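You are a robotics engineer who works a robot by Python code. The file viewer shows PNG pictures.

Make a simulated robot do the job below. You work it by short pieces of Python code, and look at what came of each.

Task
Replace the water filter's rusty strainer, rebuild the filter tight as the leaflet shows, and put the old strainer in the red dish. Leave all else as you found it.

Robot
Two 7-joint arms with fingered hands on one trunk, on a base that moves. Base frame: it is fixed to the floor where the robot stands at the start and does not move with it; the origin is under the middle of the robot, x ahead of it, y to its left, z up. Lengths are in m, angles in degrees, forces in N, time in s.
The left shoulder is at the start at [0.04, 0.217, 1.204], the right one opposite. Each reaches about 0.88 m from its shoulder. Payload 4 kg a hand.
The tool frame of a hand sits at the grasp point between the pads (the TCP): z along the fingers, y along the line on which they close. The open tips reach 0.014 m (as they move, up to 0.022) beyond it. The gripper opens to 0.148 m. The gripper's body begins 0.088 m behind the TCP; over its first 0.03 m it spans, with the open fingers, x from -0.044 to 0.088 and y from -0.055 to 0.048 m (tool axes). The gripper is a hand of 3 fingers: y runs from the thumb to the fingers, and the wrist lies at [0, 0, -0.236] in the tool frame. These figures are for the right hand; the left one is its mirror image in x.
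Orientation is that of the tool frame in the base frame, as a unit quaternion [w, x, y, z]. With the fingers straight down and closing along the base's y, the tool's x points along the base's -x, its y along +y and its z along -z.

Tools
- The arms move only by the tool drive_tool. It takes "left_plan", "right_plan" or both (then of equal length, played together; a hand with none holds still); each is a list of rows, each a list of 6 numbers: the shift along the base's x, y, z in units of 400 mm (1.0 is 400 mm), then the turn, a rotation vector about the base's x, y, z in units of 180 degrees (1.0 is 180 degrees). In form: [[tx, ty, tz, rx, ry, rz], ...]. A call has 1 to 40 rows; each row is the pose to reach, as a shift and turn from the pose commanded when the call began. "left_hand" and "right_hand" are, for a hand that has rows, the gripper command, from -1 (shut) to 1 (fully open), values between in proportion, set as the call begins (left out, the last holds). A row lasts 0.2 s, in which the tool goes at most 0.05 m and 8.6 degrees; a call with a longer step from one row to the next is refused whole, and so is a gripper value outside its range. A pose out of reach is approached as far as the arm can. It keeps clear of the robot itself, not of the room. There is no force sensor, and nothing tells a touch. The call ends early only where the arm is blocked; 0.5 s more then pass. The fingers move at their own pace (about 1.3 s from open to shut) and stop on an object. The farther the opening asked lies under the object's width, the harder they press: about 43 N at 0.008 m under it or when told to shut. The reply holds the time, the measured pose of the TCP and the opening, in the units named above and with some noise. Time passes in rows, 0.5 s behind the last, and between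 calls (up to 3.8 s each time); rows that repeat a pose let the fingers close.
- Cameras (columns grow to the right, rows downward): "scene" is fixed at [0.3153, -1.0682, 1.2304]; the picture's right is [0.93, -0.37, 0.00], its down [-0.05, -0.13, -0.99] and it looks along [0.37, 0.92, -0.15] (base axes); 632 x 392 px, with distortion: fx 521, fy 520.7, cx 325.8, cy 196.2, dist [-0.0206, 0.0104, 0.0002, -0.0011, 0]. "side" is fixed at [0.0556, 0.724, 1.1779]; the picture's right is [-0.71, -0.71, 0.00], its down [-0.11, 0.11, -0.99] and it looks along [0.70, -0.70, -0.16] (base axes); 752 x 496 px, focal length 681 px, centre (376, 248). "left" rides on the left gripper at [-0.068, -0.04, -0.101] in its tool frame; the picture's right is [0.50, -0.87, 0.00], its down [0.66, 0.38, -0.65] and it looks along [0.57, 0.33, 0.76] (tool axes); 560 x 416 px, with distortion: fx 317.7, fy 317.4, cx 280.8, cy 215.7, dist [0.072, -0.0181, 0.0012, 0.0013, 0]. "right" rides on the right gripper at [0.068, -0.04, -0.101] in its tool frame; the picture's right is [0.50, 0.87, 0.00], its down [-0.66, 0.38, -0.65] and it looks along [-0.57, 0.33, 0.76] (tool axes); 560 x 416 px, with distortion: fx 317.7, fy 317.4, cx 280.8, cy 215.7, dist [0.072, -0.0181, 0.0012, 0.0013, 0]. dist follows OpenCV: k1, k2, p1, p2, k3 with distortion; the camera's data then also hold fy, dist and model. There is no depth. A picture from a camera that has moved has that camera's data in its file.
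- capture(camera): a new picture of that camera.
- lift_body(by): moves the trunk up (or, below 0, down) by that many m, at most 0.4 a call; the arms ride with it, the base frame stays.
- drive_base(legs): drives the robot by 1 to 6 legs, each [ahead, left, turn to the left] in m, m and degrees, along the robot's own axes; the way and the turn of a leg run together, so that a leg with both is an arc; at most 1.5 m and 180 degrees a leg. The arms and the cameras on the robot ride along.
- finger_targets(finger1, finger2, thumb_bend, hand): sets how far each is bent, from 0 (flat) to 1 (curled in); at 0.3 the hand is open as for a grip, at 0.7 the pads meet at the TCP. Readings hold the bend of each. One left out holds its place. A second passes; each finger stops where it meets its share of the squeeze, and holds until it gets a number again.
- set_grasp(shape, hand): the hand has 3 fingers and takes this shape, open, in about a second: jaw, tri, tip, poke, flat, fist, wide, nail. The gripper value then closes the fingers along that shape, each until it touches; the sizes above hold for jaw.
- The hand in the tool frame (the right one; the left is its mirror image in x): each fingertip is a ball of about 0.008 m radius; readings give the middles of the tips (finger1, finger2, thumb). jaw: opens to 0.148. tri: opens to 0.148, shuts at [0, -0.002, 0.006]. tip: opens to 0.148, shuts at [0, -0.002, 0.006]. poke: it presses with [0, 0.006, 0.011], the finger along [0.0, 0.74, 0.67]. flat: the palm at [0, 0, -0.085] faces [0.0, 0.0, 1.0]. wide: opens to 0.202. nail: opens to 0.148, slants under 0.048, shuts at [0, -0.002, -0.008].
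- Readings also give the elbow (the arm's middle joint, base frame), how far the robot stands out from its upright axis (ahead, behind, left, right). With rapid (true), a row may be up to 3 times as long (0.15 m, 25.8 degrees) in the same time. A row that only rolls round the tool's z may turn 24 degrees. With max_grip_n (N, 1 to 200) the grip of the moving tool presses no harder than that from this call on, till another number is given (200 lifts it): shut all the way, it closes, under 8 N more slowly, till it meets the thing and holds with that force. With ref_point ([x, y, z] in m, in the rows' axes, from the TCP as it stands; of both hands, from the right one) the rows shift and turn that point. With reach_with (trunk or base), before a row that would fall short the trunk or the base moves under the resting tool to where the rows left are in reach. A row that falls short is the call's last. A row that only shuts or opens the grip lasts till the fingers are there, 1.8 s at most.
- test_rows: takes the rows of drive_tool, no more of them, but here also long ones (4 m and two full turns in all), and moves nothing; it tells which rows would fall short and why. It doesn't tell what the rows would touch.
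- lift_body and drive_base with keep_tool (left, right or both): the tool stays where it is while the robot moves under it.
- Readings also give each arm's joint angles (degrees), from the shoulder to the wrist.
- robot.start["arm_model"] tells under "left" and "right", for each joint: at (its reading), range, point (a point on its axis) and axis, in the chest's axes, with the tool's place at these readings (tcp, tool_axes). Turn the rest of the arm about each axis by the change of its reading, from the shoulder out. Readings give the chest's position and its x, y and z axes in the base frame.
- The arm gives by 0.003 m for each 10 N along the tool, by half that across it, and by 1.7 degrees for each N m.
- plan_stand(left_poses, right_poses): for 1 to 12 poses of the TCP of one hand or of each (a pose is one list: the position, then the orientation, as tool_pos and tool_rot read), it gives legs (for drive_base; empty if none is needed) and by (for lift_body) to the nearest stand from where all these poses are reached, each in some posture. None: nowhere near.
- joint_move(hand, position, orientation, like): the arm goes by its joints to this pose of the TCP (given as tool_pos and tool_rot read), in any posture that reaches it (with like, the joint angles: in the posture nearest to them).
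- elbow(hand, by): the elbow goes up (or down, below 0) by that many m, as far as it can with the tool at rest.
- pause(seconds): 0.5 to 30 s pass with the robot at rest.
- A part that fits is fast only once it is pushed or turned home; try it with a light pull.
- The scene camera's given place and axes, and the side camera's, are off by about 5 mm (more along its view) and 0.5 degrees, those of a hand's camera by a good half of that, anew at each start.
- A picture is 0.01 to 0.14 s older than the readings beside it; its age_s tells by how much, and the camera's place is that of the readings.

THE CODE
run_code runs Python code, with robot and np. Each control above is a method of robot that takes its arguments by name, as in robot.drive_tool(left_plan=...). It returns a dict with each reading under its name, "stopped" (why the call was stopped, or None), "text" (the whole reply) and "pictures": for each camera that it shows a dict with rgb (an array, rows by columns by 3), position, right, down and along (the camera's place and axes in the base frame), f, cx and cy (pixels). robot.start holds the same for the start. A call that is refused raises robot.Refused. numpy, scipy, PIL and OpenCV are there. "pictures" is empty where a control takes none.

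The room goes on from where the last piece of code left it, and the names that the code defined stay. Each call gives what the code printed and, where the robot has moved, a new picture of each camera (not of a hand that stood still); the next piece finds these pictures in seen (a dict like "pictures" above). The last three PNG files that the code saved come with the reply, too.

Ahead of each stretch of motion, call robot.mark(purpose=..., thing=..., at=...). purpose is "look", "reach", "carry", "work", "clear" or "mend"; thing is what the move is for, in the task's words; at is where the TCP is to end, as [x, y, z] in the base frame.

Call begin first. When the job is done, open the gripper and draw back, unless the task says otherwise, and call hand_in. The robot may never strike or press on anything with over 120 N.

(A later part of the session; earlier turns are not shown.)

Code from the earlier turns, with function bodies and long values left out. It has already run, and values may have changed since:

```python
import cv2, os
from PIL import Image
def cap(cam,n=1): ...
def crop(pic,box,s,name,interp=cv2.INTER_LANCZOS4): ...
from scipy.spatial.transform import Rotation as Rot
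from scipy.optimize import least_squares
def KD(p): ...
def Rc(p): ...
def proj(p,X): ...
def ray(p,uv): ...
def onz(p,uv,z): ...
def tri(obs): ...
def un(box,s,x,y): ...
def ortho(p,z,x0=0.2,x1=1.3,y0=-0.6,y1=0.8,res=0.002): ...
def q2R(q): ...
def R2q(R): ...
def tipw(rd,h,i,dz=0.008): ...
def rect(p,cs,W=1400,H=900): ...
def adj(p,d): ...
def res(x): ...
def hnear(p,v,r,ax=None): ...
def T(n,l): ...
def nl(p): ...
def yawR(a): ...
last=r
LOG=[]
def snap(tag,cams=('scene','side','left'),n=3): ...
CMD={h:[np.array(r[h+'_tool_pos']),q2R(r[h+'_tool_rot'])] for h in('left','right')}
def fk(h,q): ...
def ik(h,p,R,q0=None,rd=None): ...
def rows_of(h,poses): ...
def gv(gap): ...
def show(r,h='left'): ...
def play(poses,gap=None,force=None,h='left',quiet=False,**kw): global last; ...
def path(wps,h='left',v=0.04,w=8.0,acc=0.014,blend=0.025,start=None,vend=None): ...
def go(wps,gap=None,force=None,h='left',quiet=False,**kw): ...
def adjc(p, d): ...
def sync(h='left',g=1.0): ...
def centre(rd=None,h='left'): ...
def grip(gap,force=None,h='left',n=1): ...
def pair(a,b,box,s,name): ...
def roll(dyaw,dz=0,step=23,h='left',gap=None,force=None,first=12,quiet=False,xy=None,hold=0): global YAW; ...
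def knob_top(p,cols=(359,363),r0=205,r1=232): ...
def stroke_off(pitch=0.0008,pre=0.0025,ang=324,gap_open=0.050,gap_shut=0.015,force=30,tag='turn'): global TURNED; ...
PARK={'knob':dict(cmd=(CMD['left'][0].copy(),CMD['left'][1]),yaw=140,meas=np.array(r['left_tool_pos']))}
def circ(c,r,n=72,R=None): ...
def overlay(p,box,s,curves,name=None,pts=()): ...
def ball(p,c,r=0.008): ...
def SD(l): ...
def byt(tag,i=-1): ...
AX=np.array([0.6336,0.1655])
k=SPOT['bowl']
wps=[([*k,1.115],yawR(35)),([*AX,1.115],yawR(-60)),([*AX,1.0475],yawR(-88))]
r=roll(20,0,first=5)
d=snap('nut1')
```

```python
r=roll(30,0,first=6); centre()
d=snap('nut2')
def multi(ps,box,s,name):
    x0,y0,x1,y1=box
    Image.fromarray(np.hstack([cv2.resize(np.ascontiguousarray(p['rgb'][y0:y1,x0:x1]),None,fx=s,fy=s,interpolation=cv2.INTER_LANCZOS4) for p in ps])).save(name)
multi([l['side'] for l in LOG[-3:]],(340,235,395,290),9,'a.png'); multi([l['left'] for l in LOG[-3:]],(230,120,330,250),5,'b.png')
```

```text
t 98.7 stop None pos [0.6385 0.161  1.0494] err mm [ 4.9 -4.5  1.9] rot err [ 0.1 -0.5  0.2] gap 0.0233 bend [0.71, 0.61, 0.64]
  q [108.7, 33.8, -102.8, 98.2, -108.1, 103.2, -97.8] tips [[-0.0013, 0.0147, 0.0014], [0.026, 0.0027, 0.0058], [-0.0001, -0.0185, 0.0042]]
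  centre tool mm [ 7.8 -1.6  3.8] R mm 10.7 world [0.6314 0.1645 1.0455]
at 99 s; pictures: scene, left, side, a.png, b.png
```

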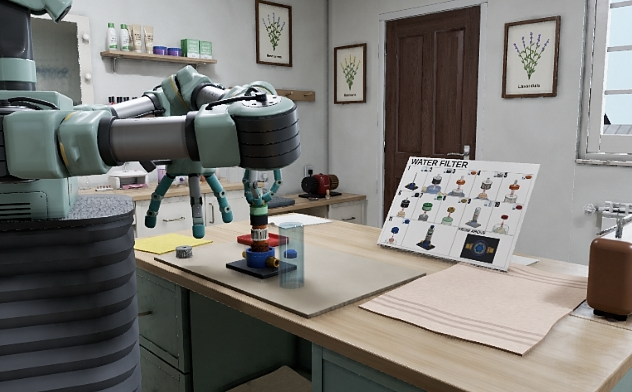

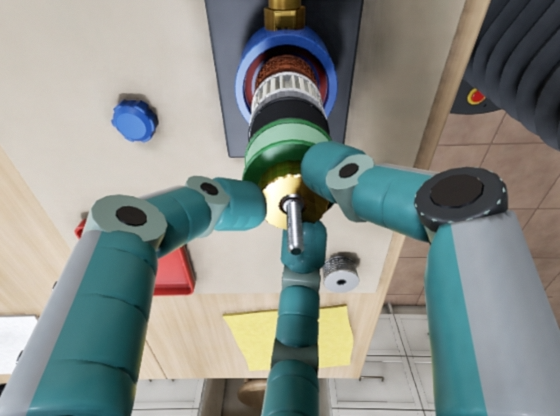

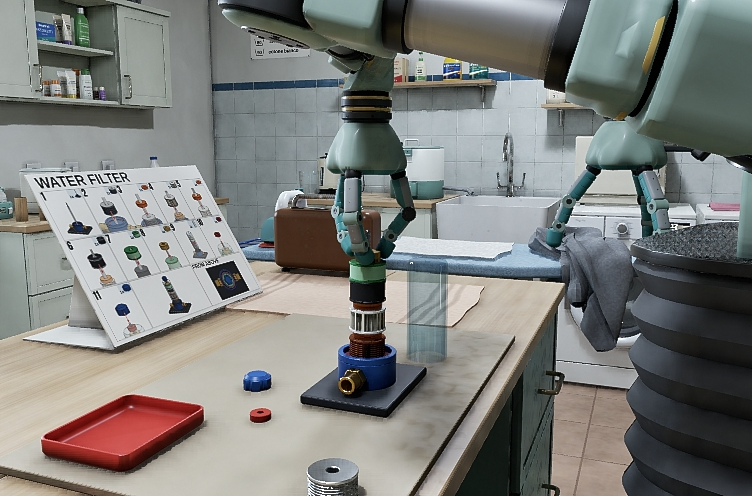

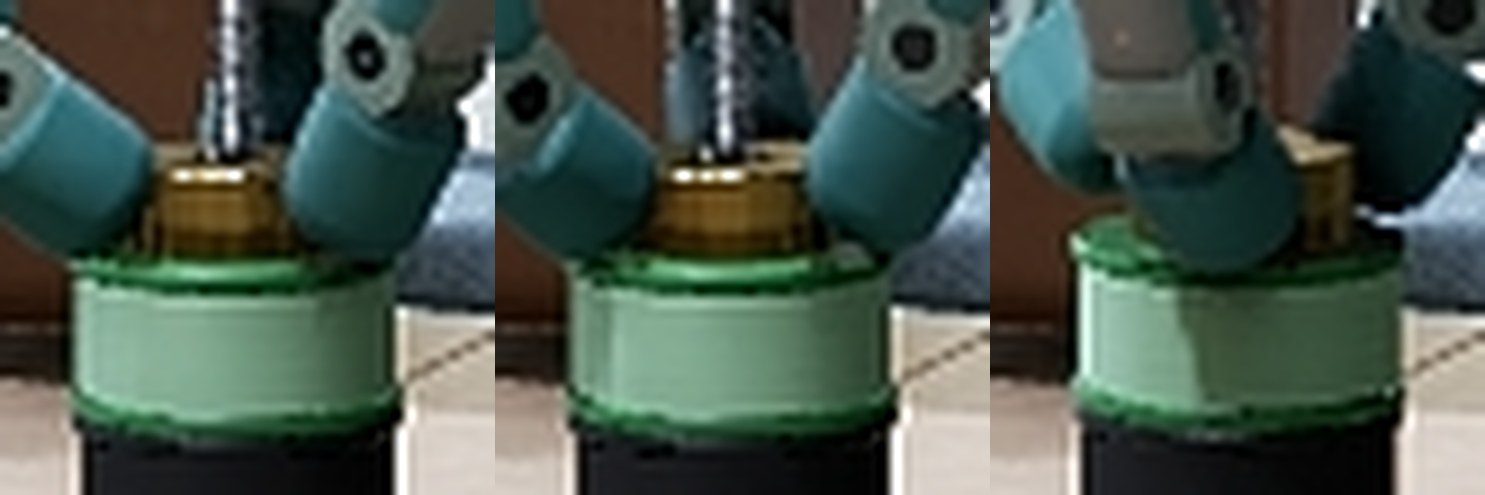

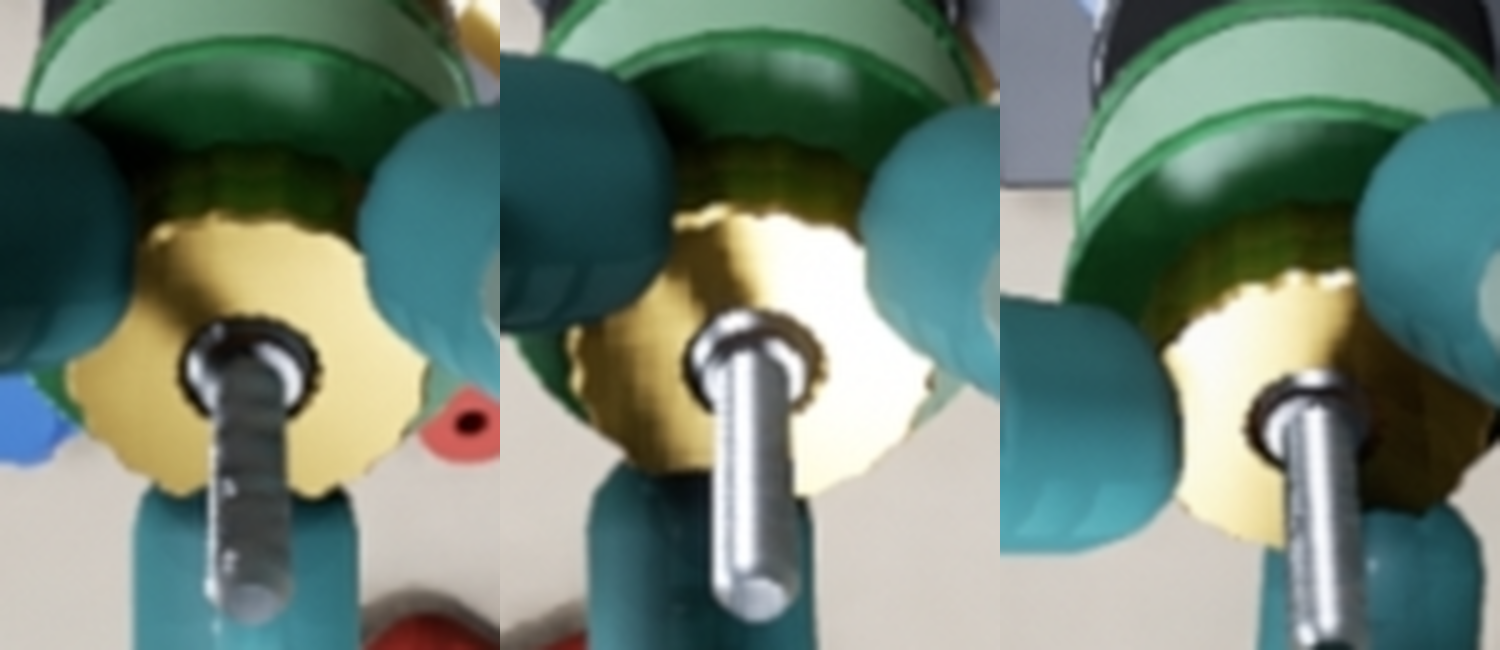

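```python
multi([LOG[-3]['side'],LOG[-1]['side']],(295,215,435,425),5,'a.png')
multi([LOG[-3]['scene'],LOG[-1]['scene']],(220,180,310,290),7,'b.png')
print(last['text'])
```

```text
t: 98.7
left_tool_pos: [0.6385, 0.161, 1.0494]
left_tool_rot: [0.004, 0.324, 0.946, 0.002]
left_finger_gap: 0.0233
left_shape: jaw
left_bend: [0.71, 0.61, 0.64]
left_fingertips: [[-0.0013, 0.0147, 0.0014], [0.026, 0.0027, 0.0058], [-0.0001, -0.0185, 0.0042]]
left_joint angles: [108.7, 33.8, -102.8, 98.2, -108.1, 103.2, -97.8]
left_elbow: [0.4742, 0.393, 1.303]
right_tool_pos: [0.4392, -0.0989, 1.0516]
right_tool_rot: [-0.002, 0.003, 1.0, 0.001]
right_finger_gap: 0.1479
right_shape: jaw
right_bend: [0.3, 0.3, 0.3]
right_fingertips: [[0.0712, 0.0414, 0.0064], [-0.0711, 0.0408, 0.0059], [0.0006, -0.0828, 0.0063]]
right_joint angles: [91.5, 27.4, -71.2, 137.0, -120.4, 127.9, 155.9]
right_elbow: [0.5026, -0.3643, 1.2232]
left joints allow a turn about the tool's z of: [70.0, -300.0]
trunk travel left (down, up): [-0.375, 0.131]
robot x, y, heading: [0.1265, -0.0005, -0.2]
stands out: [0.569, 0.276, 0.466, 0.431]
chest position: [0.1347, -0.0005, 1.2045]
chest axes: [[1.0, -0.0034, -0.0068], [0.0035, 1.0, 0.0006], [0.0068, -0.0007, 1.0]]
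at 99 s; pictures: a.png, b.png
```

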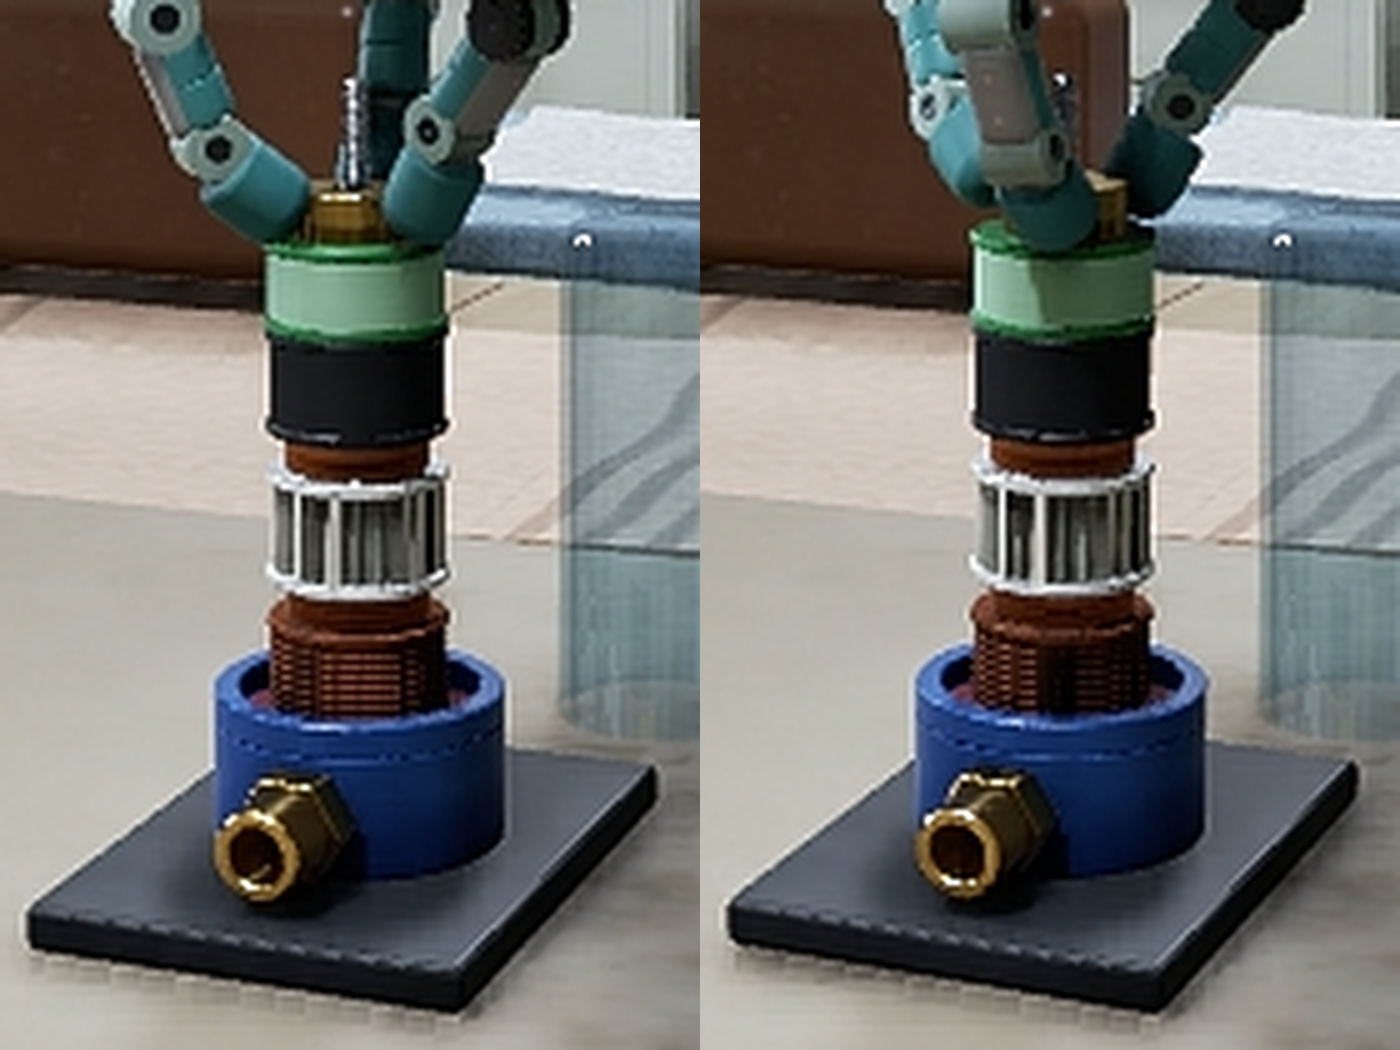

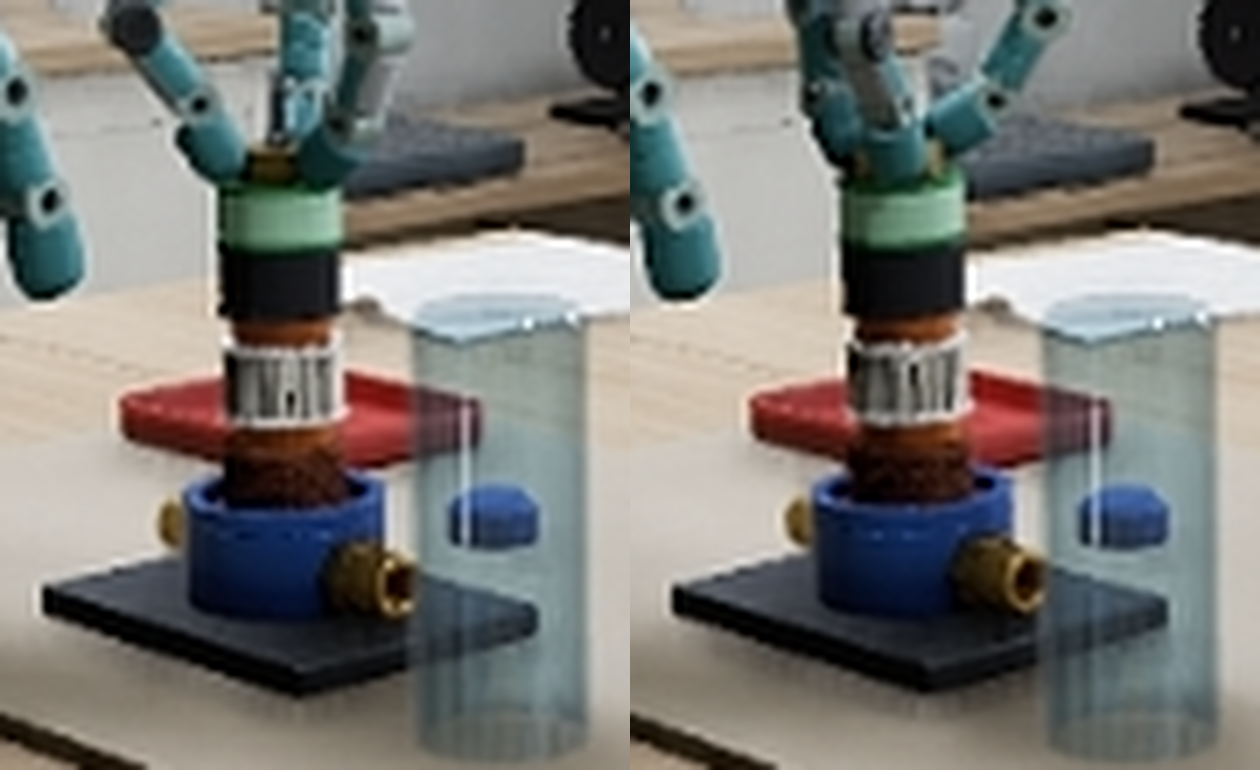

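```python
robot.mark(purpose="mend",thing="brass nut",at=[*AX,1.048])
R0=CMD['left'][1]
r=go([([0.6398,0.1622,1.0475],R0)],v=0.003,acc=0.002); centre()
r=grip(0.050)
r=roll(-50,0.0005,xy=AX,first=12)
d=snap('nut_recentred')
multi([byt('at_nut')['side'],d['side']],(295,215,435,425),5,'a.png'); multi([byt('at_nut')['left'],d['left']],(160,0,400,260),3,'b.png')
```

```text
t 100.1 stop None pos [0.6372 0.1621 1.0499] err mm [-2.6 -0.1  2.4] rot err [ 0.2 -0.4  0.4] gap 0.0232 bend [0.7, 0.63, 0.63]
  q [108.6, 33.2, -103.0, 97.0, -107.9, 103.5, -98.3] tips [[-0.0081, 0.009, 0.0032], [0.0201, 0.0081, 0.0062], [-0.0002, -0.0203, 0.0062]]
  centre tool mm [ 5.6 -3.   5.2] R mm 10.2 world [0.6309 0.1632 1.0447]
t 102.3 stop None pos [0.639  0.1601 1.0492] err mm [-0.8 -2.1  1.7] rot err [0.1 0.1 0.1] gap 0.0501 bend [0.57, 0.56, 0.56]
  q [108.5, 33.0, -103.0, 96.7, -107.7, 103.5, -98.8] tips [[-0.0276, 0.016, 0.0057], [0.0293, 0.0172, 0.0063], [0.0005, -0.0328, 0.0058]]
Traceback (most recent call last):
  File "code37", line 6, in <module>
    r=roll(-50,0.0005,xy=AX,first=12)
  File "code16", line 13, in roll
    return play(ps,gap,force,h,quiet)
  File "code9", line 34, in play
    r=robot.drive_tool(**a,**kw); last=r
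Refused: row 2 steps farther than a row can; nothing moved
at 102 s; pictures: scene, left, side
```

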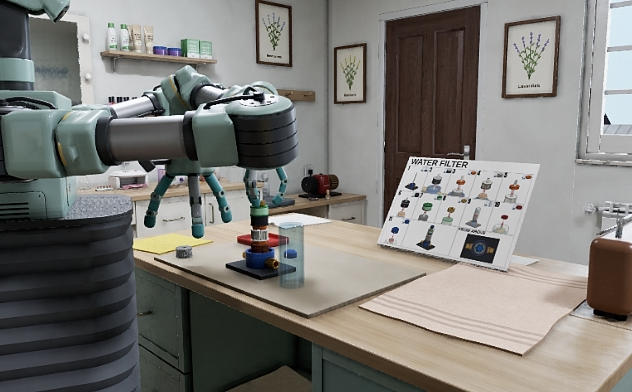

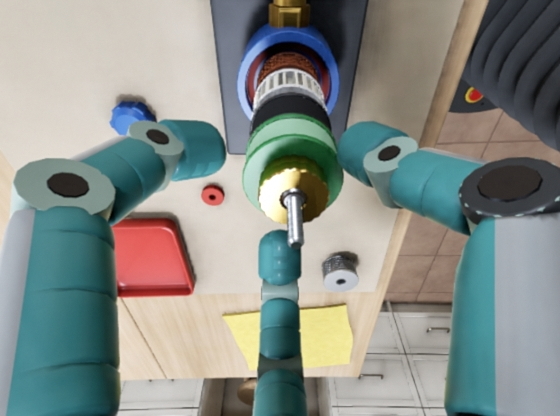

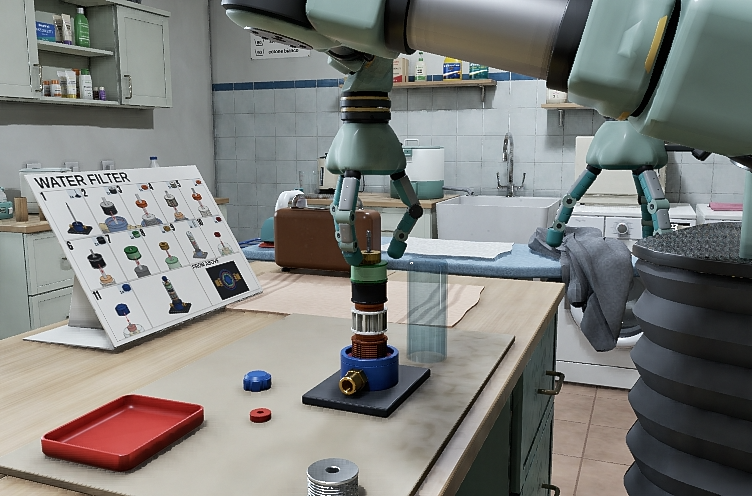

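```python
YAW=-38
from scipy.ndimage import map_coordinates, gaussian_filter
d=snap('nut_open',('scene','side','left','right'))
def blocked(p,X,solids,c):
    o=np.array(p['position']); out=np.zeros(len(X),bool)
    for t in np.linspace(0.004,0.6,150):
        Y=X+(o-X)*t; rr=np.linalg.norm(Y[:,:2]-c,axis=1)
        for r_,z0,z1 in solids: out|=(rr<r_-0.0004)&(Y[:,2]>z0)&(Y[:,2]<z1-0.0002)
    return out
def find_edges(p,X,Tn,srch=4,minG=6,vis=None,noteal=True):
    if '_f' not in p: p['_f']=gaussian_filter(p['rgb'].astype(np.float32),(0.6,0.6,0))
    im=p['_f']; H,W=im.shape[:2]
    uv=proj(p,X); tt=proj(p,X+Tn*1e-4)-uv; tt/=np.linalg.norm(tt,axis=1)[:,None]+1e-12; nn=np.c_[-tt[:,1],tt[:,0]]
    s=np.arange(-srch-1,srch+1.01,0.25); Q=uv[:,None]+s[None,:,None]*nn[:,None]
    prof=np.stack([map_coordinates(im[...,c],[Q[...,1],Q[...,0]],order=1,mode='nearest') for c in range(3)],-1)
    g=np.linalg.norm(prof[:,4:]-prof[:,:-4],axis=2); sg=s[2:-2]
    k=g.argmax(1); ok=(k>1)&(k<len(sg)-2)&(g.max(1)>minG)&(uv[:,0]>5)&(uv[:,0]<W-6)&(uv[:,1]>5)&(uv[:,1]<H-6)
    w=np.clip(g-0.7*g.max(1)[:,None],0,None)*(np.abs(np.arange(len(sg))[None]-k[:,None])<6); off=(w*sg).sum(1)/(w.sum(1)+1e-9)
    if noteal:
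        R_,G_,B_=prof[...,0],prof[...,1],prof[...,2]
        ok&=~((G_>R_*1.45+6)&(B_>R_*1.45+6)&(np.abs(G_-B_)<0.2*G_+3)).any(1)
    if vis is not None: ok&=vis
    return ok,uv+off[:,None]*nn,nn
def cpts(c,r,z,n=60):
    a=np.linspace(0,2*np.pi,n,endpoint=False)
    return np.c_[c[0]+r*np.cos(a),c[1]+r*np.sin(a),np.full(n,z)],np.c_[-np.sin(a),np.cos(a),0*a]
def ppts(c,yaw,a,b,z,n=14):
    e1=np.array([np.cos(yaw),np.sin(yaw),0]); e2=np.array([-np.sin(yaw),np.cos(yaw),0]); c=np.r_[c,z]; s=np.linspace(-.88,.88,n)[:,None]
    X=np.vstack([c+a*e1+s*b*e2,c-a*e1+s*b*e2,c+b*e2+s*a*e1,c-b*e2+s*a*e1]); Tn=np.vstack([np.tile(e2,(2*n,1)),np.tile(e1,(2*n,1))]); return X,Tn
# model: name -> (radius, z)
G0=dict(cx=0.6338,cy=0.1655,yaw=np.radians(24),a=0.054,b=0.0755,zp=0.879,rk=0.0115,zk=1.0785,rw=0.012,zw=1.0615,rg=0.022,zg=1.032,rn=0.0146,zn=1.045,rr=0.0022,zr=1.071)
use=[('hover_knob',0,['plate','knob']),('grip_knob',0,['plate','knob']),('turn1',0,['plate','knob']),('turn2',0,['plate','knob']),('turn3',0,['plate','knob']),('back1',0,['plate','knob']),
('turn4',0,['plate']),('turn',0,['plate']),('turn',-1,['plate']),('at_washer',0,['plate','washer']),('lift_washer2',0,['plate']),('at_bowl',0,['plate','nut']),('lift_bowl',0,['plate','nut']),('at_nut',0,['plate','green','nut']),
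('knob_low',0,['plate']),('knob_released',0,['plate']),('bowl_down',0,['plate'])]
KZ={'turn1':0,'turn2':0.0005,'turn3':0.0009,'back1':0.0009}
SOL=[(0.035,0.87,0.92),(0.029,0.92,1.054),(0.018,1.06,1.075),(0.004,1.0,1.071)]
def curve(G,nm,tag=''):
    c=[G['cx'],G['cy']]
    if nm=='plate': return ppts(c,G['yaw'],G['a'],G['b'],G['zp'])
    k={'knob':'k','washer':'w','green':'g','nut':'n','rod':'r'}[nm]
    return cpts(c,G['r'+k],G['z'+k]+(KZ.get(tag,0) if k=='k' else 0),40)
gk=list(G0); gsig=np.array([.003,.003,.05,.003,.003,.002,.002,.002,.001,.002,.001,.002,.001,.002,.001,.002])
def camof(l,dm,dp):
    p=adjc(l['left'],dm); tcp=np.array(l['rd']['left_tool_pos'])
    R=Rot.from_rotvec(dp[3:]); q=dict(p); q['position']=tcp+R.apply(p['position']-tcp)+dp[:3]
    q['right'],q['down'],q['along']=[R.apply(p[k]) for k in('right','down','along')]; return q
x=np.zeros(6+len(gk)+6*len(use)); NL=[byt(t,i) for t,i,_ in use]
for l in NL: l['left']['_f']=gaussian_filter(l['left']['rgb'].astype(np.float32),(0.6,0.6,0))
def unpack(x): return x[:6],{k:G0[k]+x[6+i] for i,k in enumerate(gk)},x[6+len(gk):].reshape(-1,6)
for it,srch in enumerate([7,5,3,2]):
    dm,G,DP=unpack(x); OB=[]
    for j,((t,i,ns),l) in enumerate(zip(use,NL)):
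        p=camof(l,dm,DP[j])
        for nm in ns:
            X,Tn=curve(G,nm,t); vis=~blocked(p,X,SOL,np.array([G['cx'],G['cy']])) if nm=='plate' else None
            if nm in('green',): vis=~blocked(p,X,[(0.0155,1.032,1.046)],np.array([G['cx'],G['cy']]))
            if nm!='plate' and it==0: continue
            ok,uv,nn=find_edges(p,X,Tn,srch if nm=='plate' else min(srch,3),20 if nm=='plate' else 6,vis); OB.append((j,nm,t,ok,uv[ok],nn[ok]))
    def res(x):
        dm,G,DP=unpack(x); C=[camof(l,dm,DP[j]) for j,l in enumerate(NL)]; out=[]
        for j,nm,t,ok,uv,nn in OB:
            if ok.any():
                e=((proj(C[j],curve(G,nm,t)[0][ok])-uv)*nn).sum(1)/0.6; out.append(np.sign(e)*np.sqrt(np.log1p(e*e)))
        out+=[dm/np.array([.003]*3+[.005]*3),x[6:6+len(gk)]/gsig,(DP/np.array([.0006]*3+[.0015]*3)).ravel()]
        return np.concatenate(out)
    s=least_squares(res,x,x_scale=1e-3,max_nfev=12); x=s.x; print(it,s.cost,len(s.fun))
dm,G,DP=unpack(x); DM=dm.copy(); GM=dict(G)
print('mount',dm[:3]*1000,np.degrees(dm[3:])); print({k:round(v,4) for k,v in G.items()},np.degrees(G['yaw']))
for (t,i,_),dp in zip(use,DP): print(t,np.round(dp[:3]*1000,1),np.round(np.degrees(dp[3:]),2))
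ims=[overlay(camof(NL[j],dm,DP[j]),(150,0,410,270),2,[curve(G,nm,use[j][0])[0] for nm in use[j][2] if nm!='plate']+[c for c in curve(G,'plate')[0].reshape(4,-1,3)],pts=[[G['cx'],G['cy'],G['zr']]]) for j in (0,3,4,9,11,13)]
Image.fromarray(np.vstack([np.hstack(ims[:3]),np.hstack(ims[3:])])).save('a.png')
```

```text
0 92.38393947008625 510
1 188.72689540583727 853
2 165.3433615079047 860
3 137.8123556911431 846
mount [-0.9524  1.0325  4.3725] [-0.0562  0.4805 -0.1777]
{'cx': np.float64(0.6359), 'cy': np.float64(0.1649), 'yaw': np.float64(0.4108), 'a': np.float64(0.0547), 'b': np.float64(0.0743), 'zp': np.float64(0.8808), 'rk': np.float64(0.0117), 'zk': np.float64(1.0798), 'rw': np.float64(0.0118), 'zw': np.float64(1.0611), 'rg': np.float64(0.0226), 'zg': np.float64(1.0316), 'rn': np.float64(0.0146), 'zn': np.float64(1.0438), 'rr': np.float64(0.0022), 'zr': np.float64(1.071)} 23.539271451352473
hover_knob [-0.  -1.2 -0.3] [ 0.   -0.09 -0.03]
grip_knob [-0.4 -0.  -1.2] [ 0.02 -0.    0.  ]
turn1 [-0.1 -0.3  0.7] [-0.08 -0.01  0.05]
turn2 [-0.2 -0.  -0.2] [ 0.   -0.16  0.02]
turn3 [ 0.7  0.  -0.2] [ 0.03 -0.03  0.  ]
back1 [-0.5  0.1 -0.3] [-0.02  0.03 -0.  ]
turn4 [0.2 0.2 0. ] [ 0.01 -0.01  0.  ]
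turn [ 0.6  0.1 -0.1] [ 0.   -0.05  0.01]
turn [-0.3  0.4  0.4] [ 0.03  0.02 -0.  ]
at_washer [-0.1  0.1 -0.3] [ 0.02  0.02 -0.03]
lift_washer2 [ 0.9  0.1 -0.1] [-0.   -0.07  0.01]
at_bowl [0.  0.5 0.7] [-0.   -0.02 -0.03]
lift_bowl [-0.8 -0.1 -0.2] [-0.03  0.01  0.  ]
at_nut [0.1 0.3 1. ] [-0.01 -0.11  0.01]
knob_low [ 0.5  0.1 -0.1] [-0.   -0.01  0.02]
knob_released [-0.1  0.1 -0.1] [ 0.01 -0.   -0.01]
bowl_down [-0.5 -0.2  0.3] [-0.    0.03  0.02]
at 102 s; pictures: a.png
```

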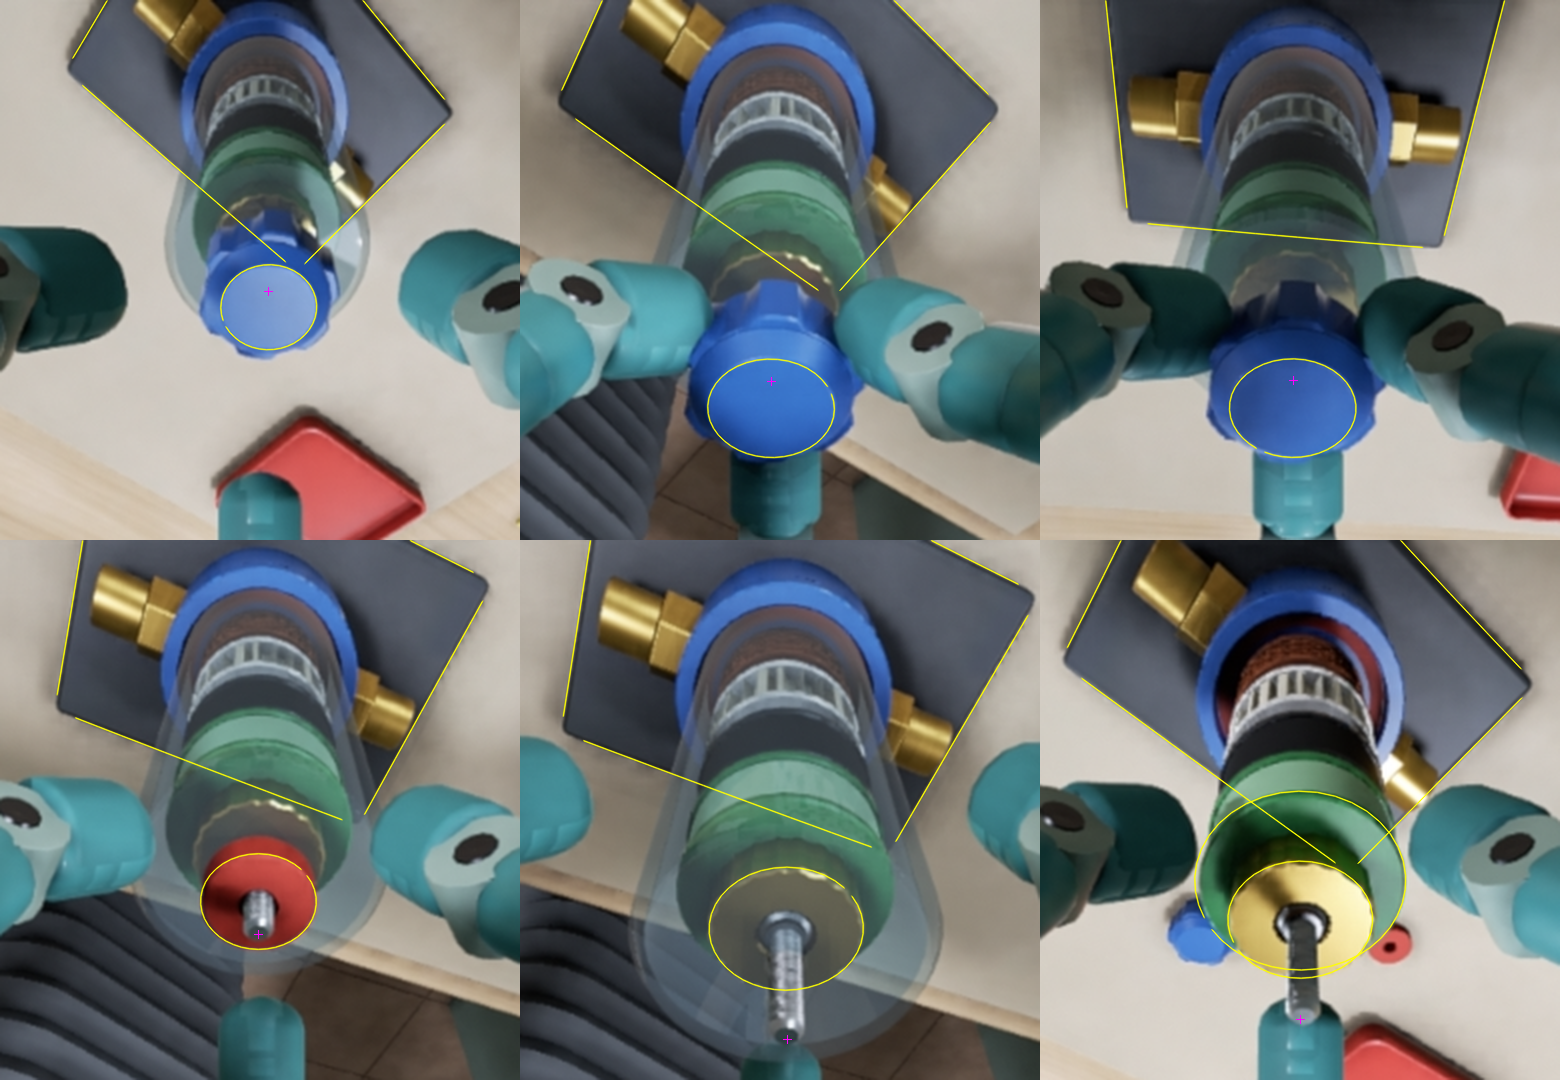

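```python
FIL=np.array([GM['cx'],GM['cy'],GM['yaw']])
def LC(l): return adjc(l['left'],DM)
def totool(l,X):
    # tool pose that belongs to the picture's nominal camera pose
    p=l['left']; Mt=np.array([[0.5,-0.866,0],[0.6563,0.3789,-0.6525],[0.5651,0.3263,0.7578]]); U,_,Vt=np.linalg.svd(Mt); Mt=U@Vt
    rd=l['rd']; return q2R(rd['left_tool_rot']).inv().apply(np.array(X)-rd['left_tool_pos'])
def locate(l,circles=(),fil=None,sol=None,zq=None,name=None,plate=True,srchs=(9,5,3,2),verbose=True):
    """fit the filter's pose in this picture; circles: (r,z,occluders) on the rod's axis"""
    p=LC(l); f=np.r_[FIL if fil is None else fil,0,0,0]; sol=SOL if sol is None else sol; tcp=np.array(l['rd']['left_tool_pos'])
    def mv(X,f): return tcp+Rot.from_rotvec([f[4],f[5],0]).apply(X+[0,0,f[3]]-tcp)
    def cur(f,i): return ppts(f[:2],f[2],GM['a'],GM['b'],GM['zp']) if i<0 else cpts(f[:2],circles[i][0],circles[i][1],48)
    f0=f.copy()
    for it,sr in enumerate(srchs):
        ob=[]
        for i in range(-1 if plate else 0,len(circles)):
            if i>=0 and it==0 and plate: continue
            X,Tn=cur(f,i); vis=~blocked(p,X,sol if i<0 else (circles[i][2] if len(circles[i])>2 else []),f[:2])
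            ok,uv,nn=find_edges(p,mv(X,f),Tn,sr if (i<0 or not plate) else min(sr,3),20 if i<0 else 6,vis); ob.append((i,ok,uv[ok],nn[ok]))
        def res(f):
            out=[]
            for i,ok,uv,nn in ob:
                if ok.any():
                    e=((proj(p,mv(cur(f,i)[0][ok],f))-uv)*nn).sum(1)/0.6; out.append(np.sign(e)*np.sqrt(np.log1p(e*e)))
            return np.concatenate(out+[(f-f0)/np.array([.01,.01,.1,.0006,.0015,.0015])])
        s=least_squares(res,f,x_scale=1e-3); f=s.x
    zq=tcp[2] if zq is None else zq
    A=mv(np.array([[f[0],f[1],zq]]),f)[0]; 
    if verbose: print(l['tag'],'axis',A[:2],'axis-TCP mm',np.round((A-tcp)[:2]*1000,1),'in tool',np.round(totool(l,A)[:2]*1000,1),'yaw',round(np.degrees(f[2]),1),'dz',round(f[3]*1000,1),'n',[int(o[1].sum()) for o in ob],'cost',round(s.cost,1))
    if name: overlay(p,(130,0,430,300),4,[mv(cur(f,i)[0],f) for i in range(len(circles))]+list(mv(cur(f,-1)[0],f).reshape(4,-1,3)),name,pts=[mv(np.array([[f[0],f[1],GM['zr']]]),f)[0]])
    return f,A
CK=(GM['rk'],GM['zk']); CN=(GM['rn'],GM['zn']); CG=(GM['rg'],GM['zg'],[(0.0155,1.032,1.046)])
for t,cs in [('grip_knob',[CK]),('turn2',[CK]),('turn3',[CK]),('grip_washer',[]),('grip_bowl',[CN]),('at_nut',[CN]),('grip_nut',[CN])]:
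    l=byt(t); locate(l,cs); centre(l['rd'])
    print('   cam pos in tool',totool(l,l['left']['position']))
SOL=[(0.035,0.87,0.92),(0.023,0.92,1.032),(0.015,1.03,1.045),(0.004,1.0,1.071)]
f,A=locate(byt('nut_open'),[CN],fil=[0.633,0.162,GM['yaw']],name='a.png'); print(CMD['left'][0])
multi([byt('at_nut')['side'],byt('nut_open')['side']],(295,215,435,425),5,'b.png')
```

```text
grip_knob axis [0.6363 0.1649] axis-TCP mm [ 3.7 -1.2] in tool [-1.2  3.7] yaw 23.5 dz 1.3 n [20, 37] cost 14.5
  centre tool mm [-1.1  1.5  4.5] R mm 14.1 world [0.6341 0.165  1.0693]
   cam pos in tool [-0.0682 -0.0369 -0.1011]
turn2 axis [0.6361 0.1648] axis-TCP mm [1. 1.] in tool [-1. -1.] yaw 23.4 dz 0.5 n [23, 38] cost 15.8
  centre tool mm [-2.3  1.   5.1] R mm 13.7 world [0.6341 0.1661 1.0685]
   cam pos in tool [-0.0671 -0.042  -0.1009]
turn3 axis [0.6354 0.1649] axis-TCP mm [ 0.1 -2.9] in tool [-2.4  1.6] yaw 23.6 dz 0.6 n [25, 44] cost 15.9
  centre tool mm [-1.3  0.   5.1] R mm 13.4 world [0.6346 0.1667 1.0682]
   cam pos in tool [-0.0688 -0.0391 -0.1018]
grip_washer axis [0.6356 0.166 ] axis-TCP mm [2. 1.] in tool [-1.5 -1.7] yaw 23.6 dz 0.2 n [26] cost 1.8
  centre tool mm [ 0.3 -0.6  4.5] R mm 9.8 world [0.6341 0.1646 1.0645]
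   cam pos in tool [-0.0686 -0.0404 -0.1009]
grip_bowl axis [0.6359 0.1643] axis-TCP mm [ 2.7 -0.9] in tool [ 0.2 -2.8] yaw 23.7 dz -0.7 n [25, 45] cost 12.1
  centre tool mm [-1.3  0.2  4.9] R mm 25.4 world [0.6333 0.1665 1.0365]
   cam pos in tool [-0.0667 -0.0413 -0.1002]
at_nut axis [0.6358 0.1648] axis-TCP mm [1.1 0.7] in tool [0.6 1.1] yaw 23.4 dz -1.0 n [21, 43] cost 17.9
  centre tool mm [ 0.6 -0.3  6.5] R mm 23.6 world [0.6344 0.1646 1.042 ]
   cam pos in tool [-0.0687 -0.0394 -0.1004]
grip_nut axis [0.6355 0.1649] axis-TCP mm [1. 0.] in tool [-0.  1.] yaw 23.6 dz -1.2 n [23, 21] cost 13.6
  centre tool mm [1.1 0.3 5. ] R mm 10.8 world [0.6347 0.166  1.0419]
   cam pos in tool [-0.0688 -0.0398 -0.1   ]
nut_open axis [0.6336 0.1638] axis-TCP mm [-5.4  3.7] in tool [ 6.5 -0.4] yaw 21.6 dz -0.8 n [21, 46] cost 17.9
[0.6398 0.1622 1.0475]
at 102 s; pictures: a.png, b.png
```

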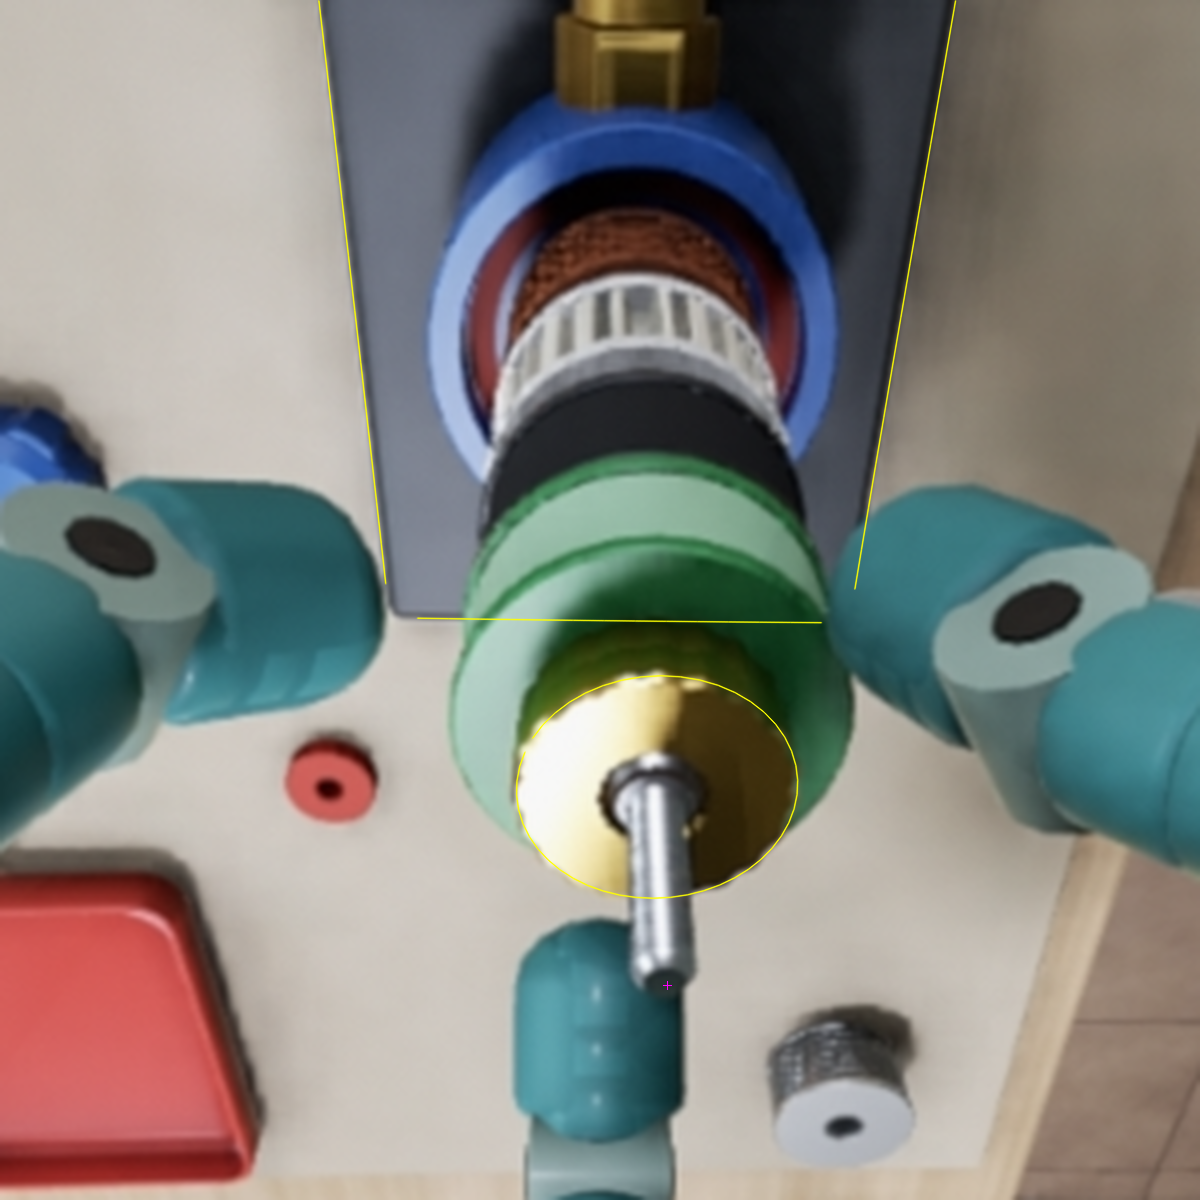

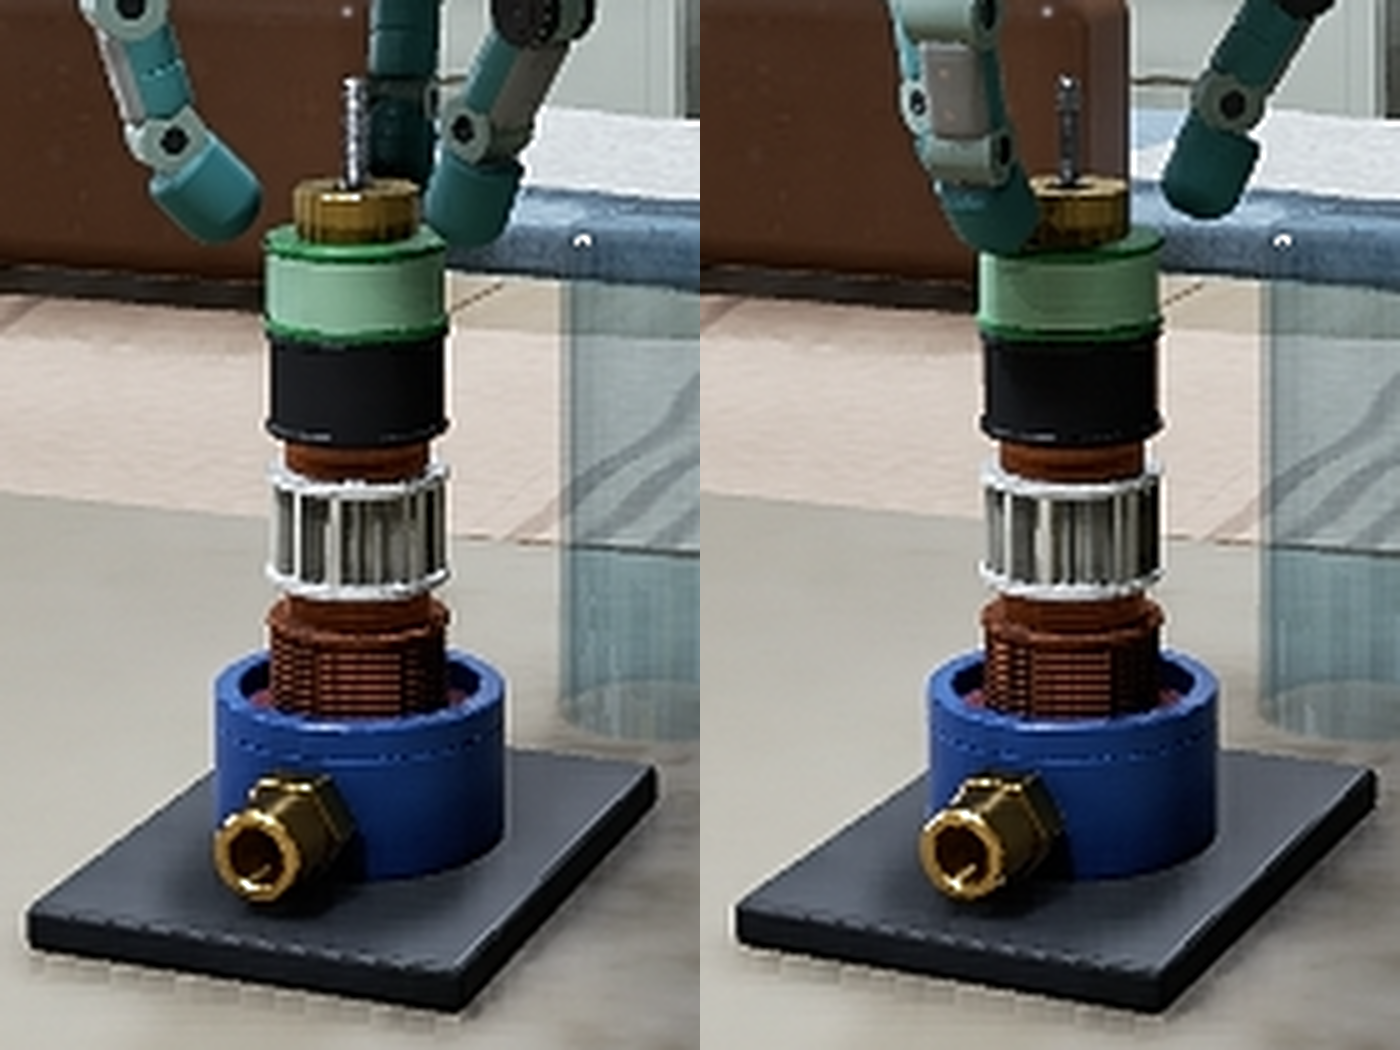

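```python
Ms=[];ps_=[]
for l in LOG:
    if 'left' in l:
        Rt=q2R(l['rd']['left_tool_rot']); Ms.append(Rot.from_matrix(Rc(l['left']).T).inv()*Rt); ps_.append(totool(l,l['left']['position']))
MR=Rot.concatenate(Ms).mean(); print(np.round(MR.as_matrix(),4),np.mean(ps_,0),np.std(ps_,0))
MP=np.array([-0.0684,-0.0395,-0.101])
def toolpic(l):
    R=Rot.from_matrix(Rc(l['left']).T)*MR
    return np.array(l['left']['position'])-R.apply(MP),R
for l in LOG:
    if 'left' in l:
        p,R=toolpic(l); print(l['tag'].ljust(16),p,'reading-pic mm',np.round((np.array(l['rd']['left_tool_pos'])-p)*1000,1),'tilt',np.round(np.degrees(R.apply([0,0,1])[:2]),2))
```

```text
[[ 0.5004 -0.8658  0.0009]
 [ 0.6555  0.3782 -0.6536]
 [ 0.5656  0.3276  0.7568]] [-0.0683 -0.0396 -0.1008] [0.001  0.0013 0.0007]
after_drive      [0.4843 0.2777 1.1371] reading-pic mm [-2.2  1.2  0.2] tilt [-0.12 -0.1 ]
hover_knob       [0.6358 0.1621 1.1189] reading-pic mm [ 0.1 -0.2 -0.8] tilt [-0.05  0.03]
grip_knob        [0.6351 0.1665 1.0739] reading-pic mm [-2.5 -0.4 -0.1] tilt [ 0.05 -0.17]
turn1            [0.6342 0.1664 1.072 ] reading-pic mm [-2.1 -0.7  1.6] tilt [0.06 0.06]
turn2            [0.6373 0.1626 1.0736] reading-pic mm [-2.2  1.2  0. ] tilt [-0.52  0.08]
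turn3            [0.6354 0.1671 1.074 ] reading-pic mm [-0.1  0.7 -0.7] tilt [-0.03 -0.05]
back1            [0.6366 0.164  1.0757] reading-pic mm [-1.8 -0.  -0.2] tilt [0.17 0.09]
turn4            [0.6352 0.1648 1.0754] reading-pic mm [-0.3  0.8  0.6] tilt [-0.22 -0.32]
back             [0.6353 0.1625 1.0756] reading-pic mm [-1.4  1.2 -0.2] tilt [ 0.2  -0.06]
turn             [0.635 0.165 1.075] reading-pic mm [-0.4  0.4 -0.5] tilt [-0.03 -0.29]
back             [0.6349 0.1636 1.0762] reading-pic mm [0.3 1.  0. ] tilt [0.   0.04]
turn             [0.6354 0.1647 1.0759] reading-pic mm [-0.   0.8 -0. ] tilt [-0.14 -0.35]
back             [0.6356 0.163  1.0773] reading-pic mm [-1.3  0.7  0.8] tilt [0.24 0.19]
turn             [0.6367 0.1642 1.0799] reading-pic mm [-2.3  1.2  0.8] tilt [-0.05 -0.3 ]
knob_low         [0.7418 0.2517 0.8942] reading-pic mm [-1.6  1.3  0.5] tilt [-0.12 -0.  ]
knob_down        [0.7399 0.2527 0.8836] reading-pic mm [-0.2  0.6  0.2] tilt [-0.08  0.02]
knob_released    [0.7414 0.2527 0.8857] reading-pic mm [-1.7 -0.2 -0.9] tilt [-0.12  0.05]
at_washer        [0.6359 0.1634 1.0701] reading-pic mm [-0.9  1.2 -0.1] tilt [-0.11 -0.03]
grip_washer      [0.6346 0.165  1.0688] reading-pic mm [-1.   0.   0.2] tilt [-0.06 -0.02]
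lift_washer      [0.6343 0.1638 1.0738] reading-pic mm [-0.2  0.6  0.2] tilt [-0.2  -0.03]
lift_washer2     [0.6343 0.1638 1.0738] reading-pic mm [-0.2  0.6  0.2] tilt [-0.2  -0.03]
lift_washer2     [0.6342 0.1649 1.0818] reading-pic mm [-0.9  0.3 -0.9] tilt [-0.14 -0.05]
washer_down      [0.6563 0.3099 0.8855] reading-pic mm [-0.6  1.1 -0.2] tilt [ 0.06 -0.1 ]
washer_released  [0.6565 0.3101 0.885 ] reading-pic mm [-0.7  0.7  1.1] tilt [-0.1  0. ]
at_bowl          [0.6339 0.1633 1.0406] reading-pic mm [-0.8  1.7 -1. ] tilt [-0.14 -0.  ]
grip_bowl        [0.6345 0.1632 1.0405] reading-pic mm [-1.3  2.   0.9] tilt [-0.1   0.01]
lift_bowl        [0.636  0.1634 1.0669] reading-pic mm [-1.2  1.2  0.3] tilt [-0.12 -0.03]
bowl_down        [0.6693 0.0126 0.9992] reading-pic mm [-2.   0.2  1. ] tilt [-0.15  0.04]
bowl_down2       [0.6669 0.0115 0.9977] reading-pic mm [-0.1  2.6  0.5] tilt [ 0.05 -0.15]
bowl_released    [0.6694 0.0134 0.9962] reading-pic mm [-2.4 -1.3  0.2] tilt [0.06 0.13]
at_nut           [0.6347 0.1637 1.0479] reading-pic mm [0.  0.4 0.6] tilt [-0.14 -0.1 ]
grip_nut         [0.6342 0.1645 1.0459] reading-pic mm [0.3 0.4 1. ] tilt [-0.19 -0.17]
nut1             [0.6346 0.1653 1.0479] reading-pic mm [ 0.  -0.9 -0.7] tilt [-0.28 -0.04]
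nut2             [0.639  0.1597 1.0478] reading-pic mm [-0.5  1.3  1.6] tilt [0.45 0.04]
nut_open         [0.6407 0.1607 1.0492] reading-pic mm [-1.7 -0.6 -0. ] tilt [-0.09  0.2 ]
at 102 s; pictures: none, as the robot has not moved
```

```python
def snap(tag,cams=('scene','side','left'),n=3):
    d={c:cap(c,n if c in('left','right') else 2) for c in cams}; d['rd']=last; d['tag']=tag; d['cmd']=(CMD['left'][0].copy(),CMD['left'][1]); LOG.append(d); return d
def axis_err(l,circles=(),zq=None,name=None,**kw):
    global FIL
    f,A=locate(l,circles,zq=zq,name=name,verbose=False,**kw); p,R=toolpic(l)
    t=p+R.apply([0,0,1])*(A[2]-p[2])/R.apply([0,0,1])[2]; e=(A-t)[:2]
    print(l['tag'],'axis',A[:2],'yaw',round(np.degrees(f[2]),1),'axis-tool mm',np.round(e*1000,1),'-> CMD',l['cmd'][0][:2]+e,'| tool-CMD mm',np.round((p-l['cmd'][0])*1000,1),'dz',round(f[3]*1000,1))
    return f,e
FIL=np.array([0.6333,0.1632,np.radians(21.6)])
AX=np.array([0.6325,0.1648])
r=go([([*AX,1.048],yawR(-88))]); YAW=-88
d=snap('nut_recentred'); f,e=axis_err(d,[CN],name='a.png')
```

```text
t 104.6 stop None pos [0.6317 0.1641 1.0505] err mm [-0.8 -0.7  2.5] rot err [-0.1 -0.1 -0.4] gap 0.0501 bend [0.57, 0.56, 0.56]
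  q [111.2, 33.7, -106.6, 98.6, -104.1, 99.8, -147.4] tips [[-0.0276, 0.016, 0.0057], [0.0293, 0.0172, 0.0063], [0.0005, -0.0328, 0.0058]]
nut_recentred axis [0.6346 0.1629] yaw 21.5 axis-tool mm [ 0.9 -1.2] -> CMD [0.6334 0.1636] | tool-CMD mm [ 1.2 -0.7  2.5] dz 0.2
at 105 s; pictures: scene, left, side, a.png
```

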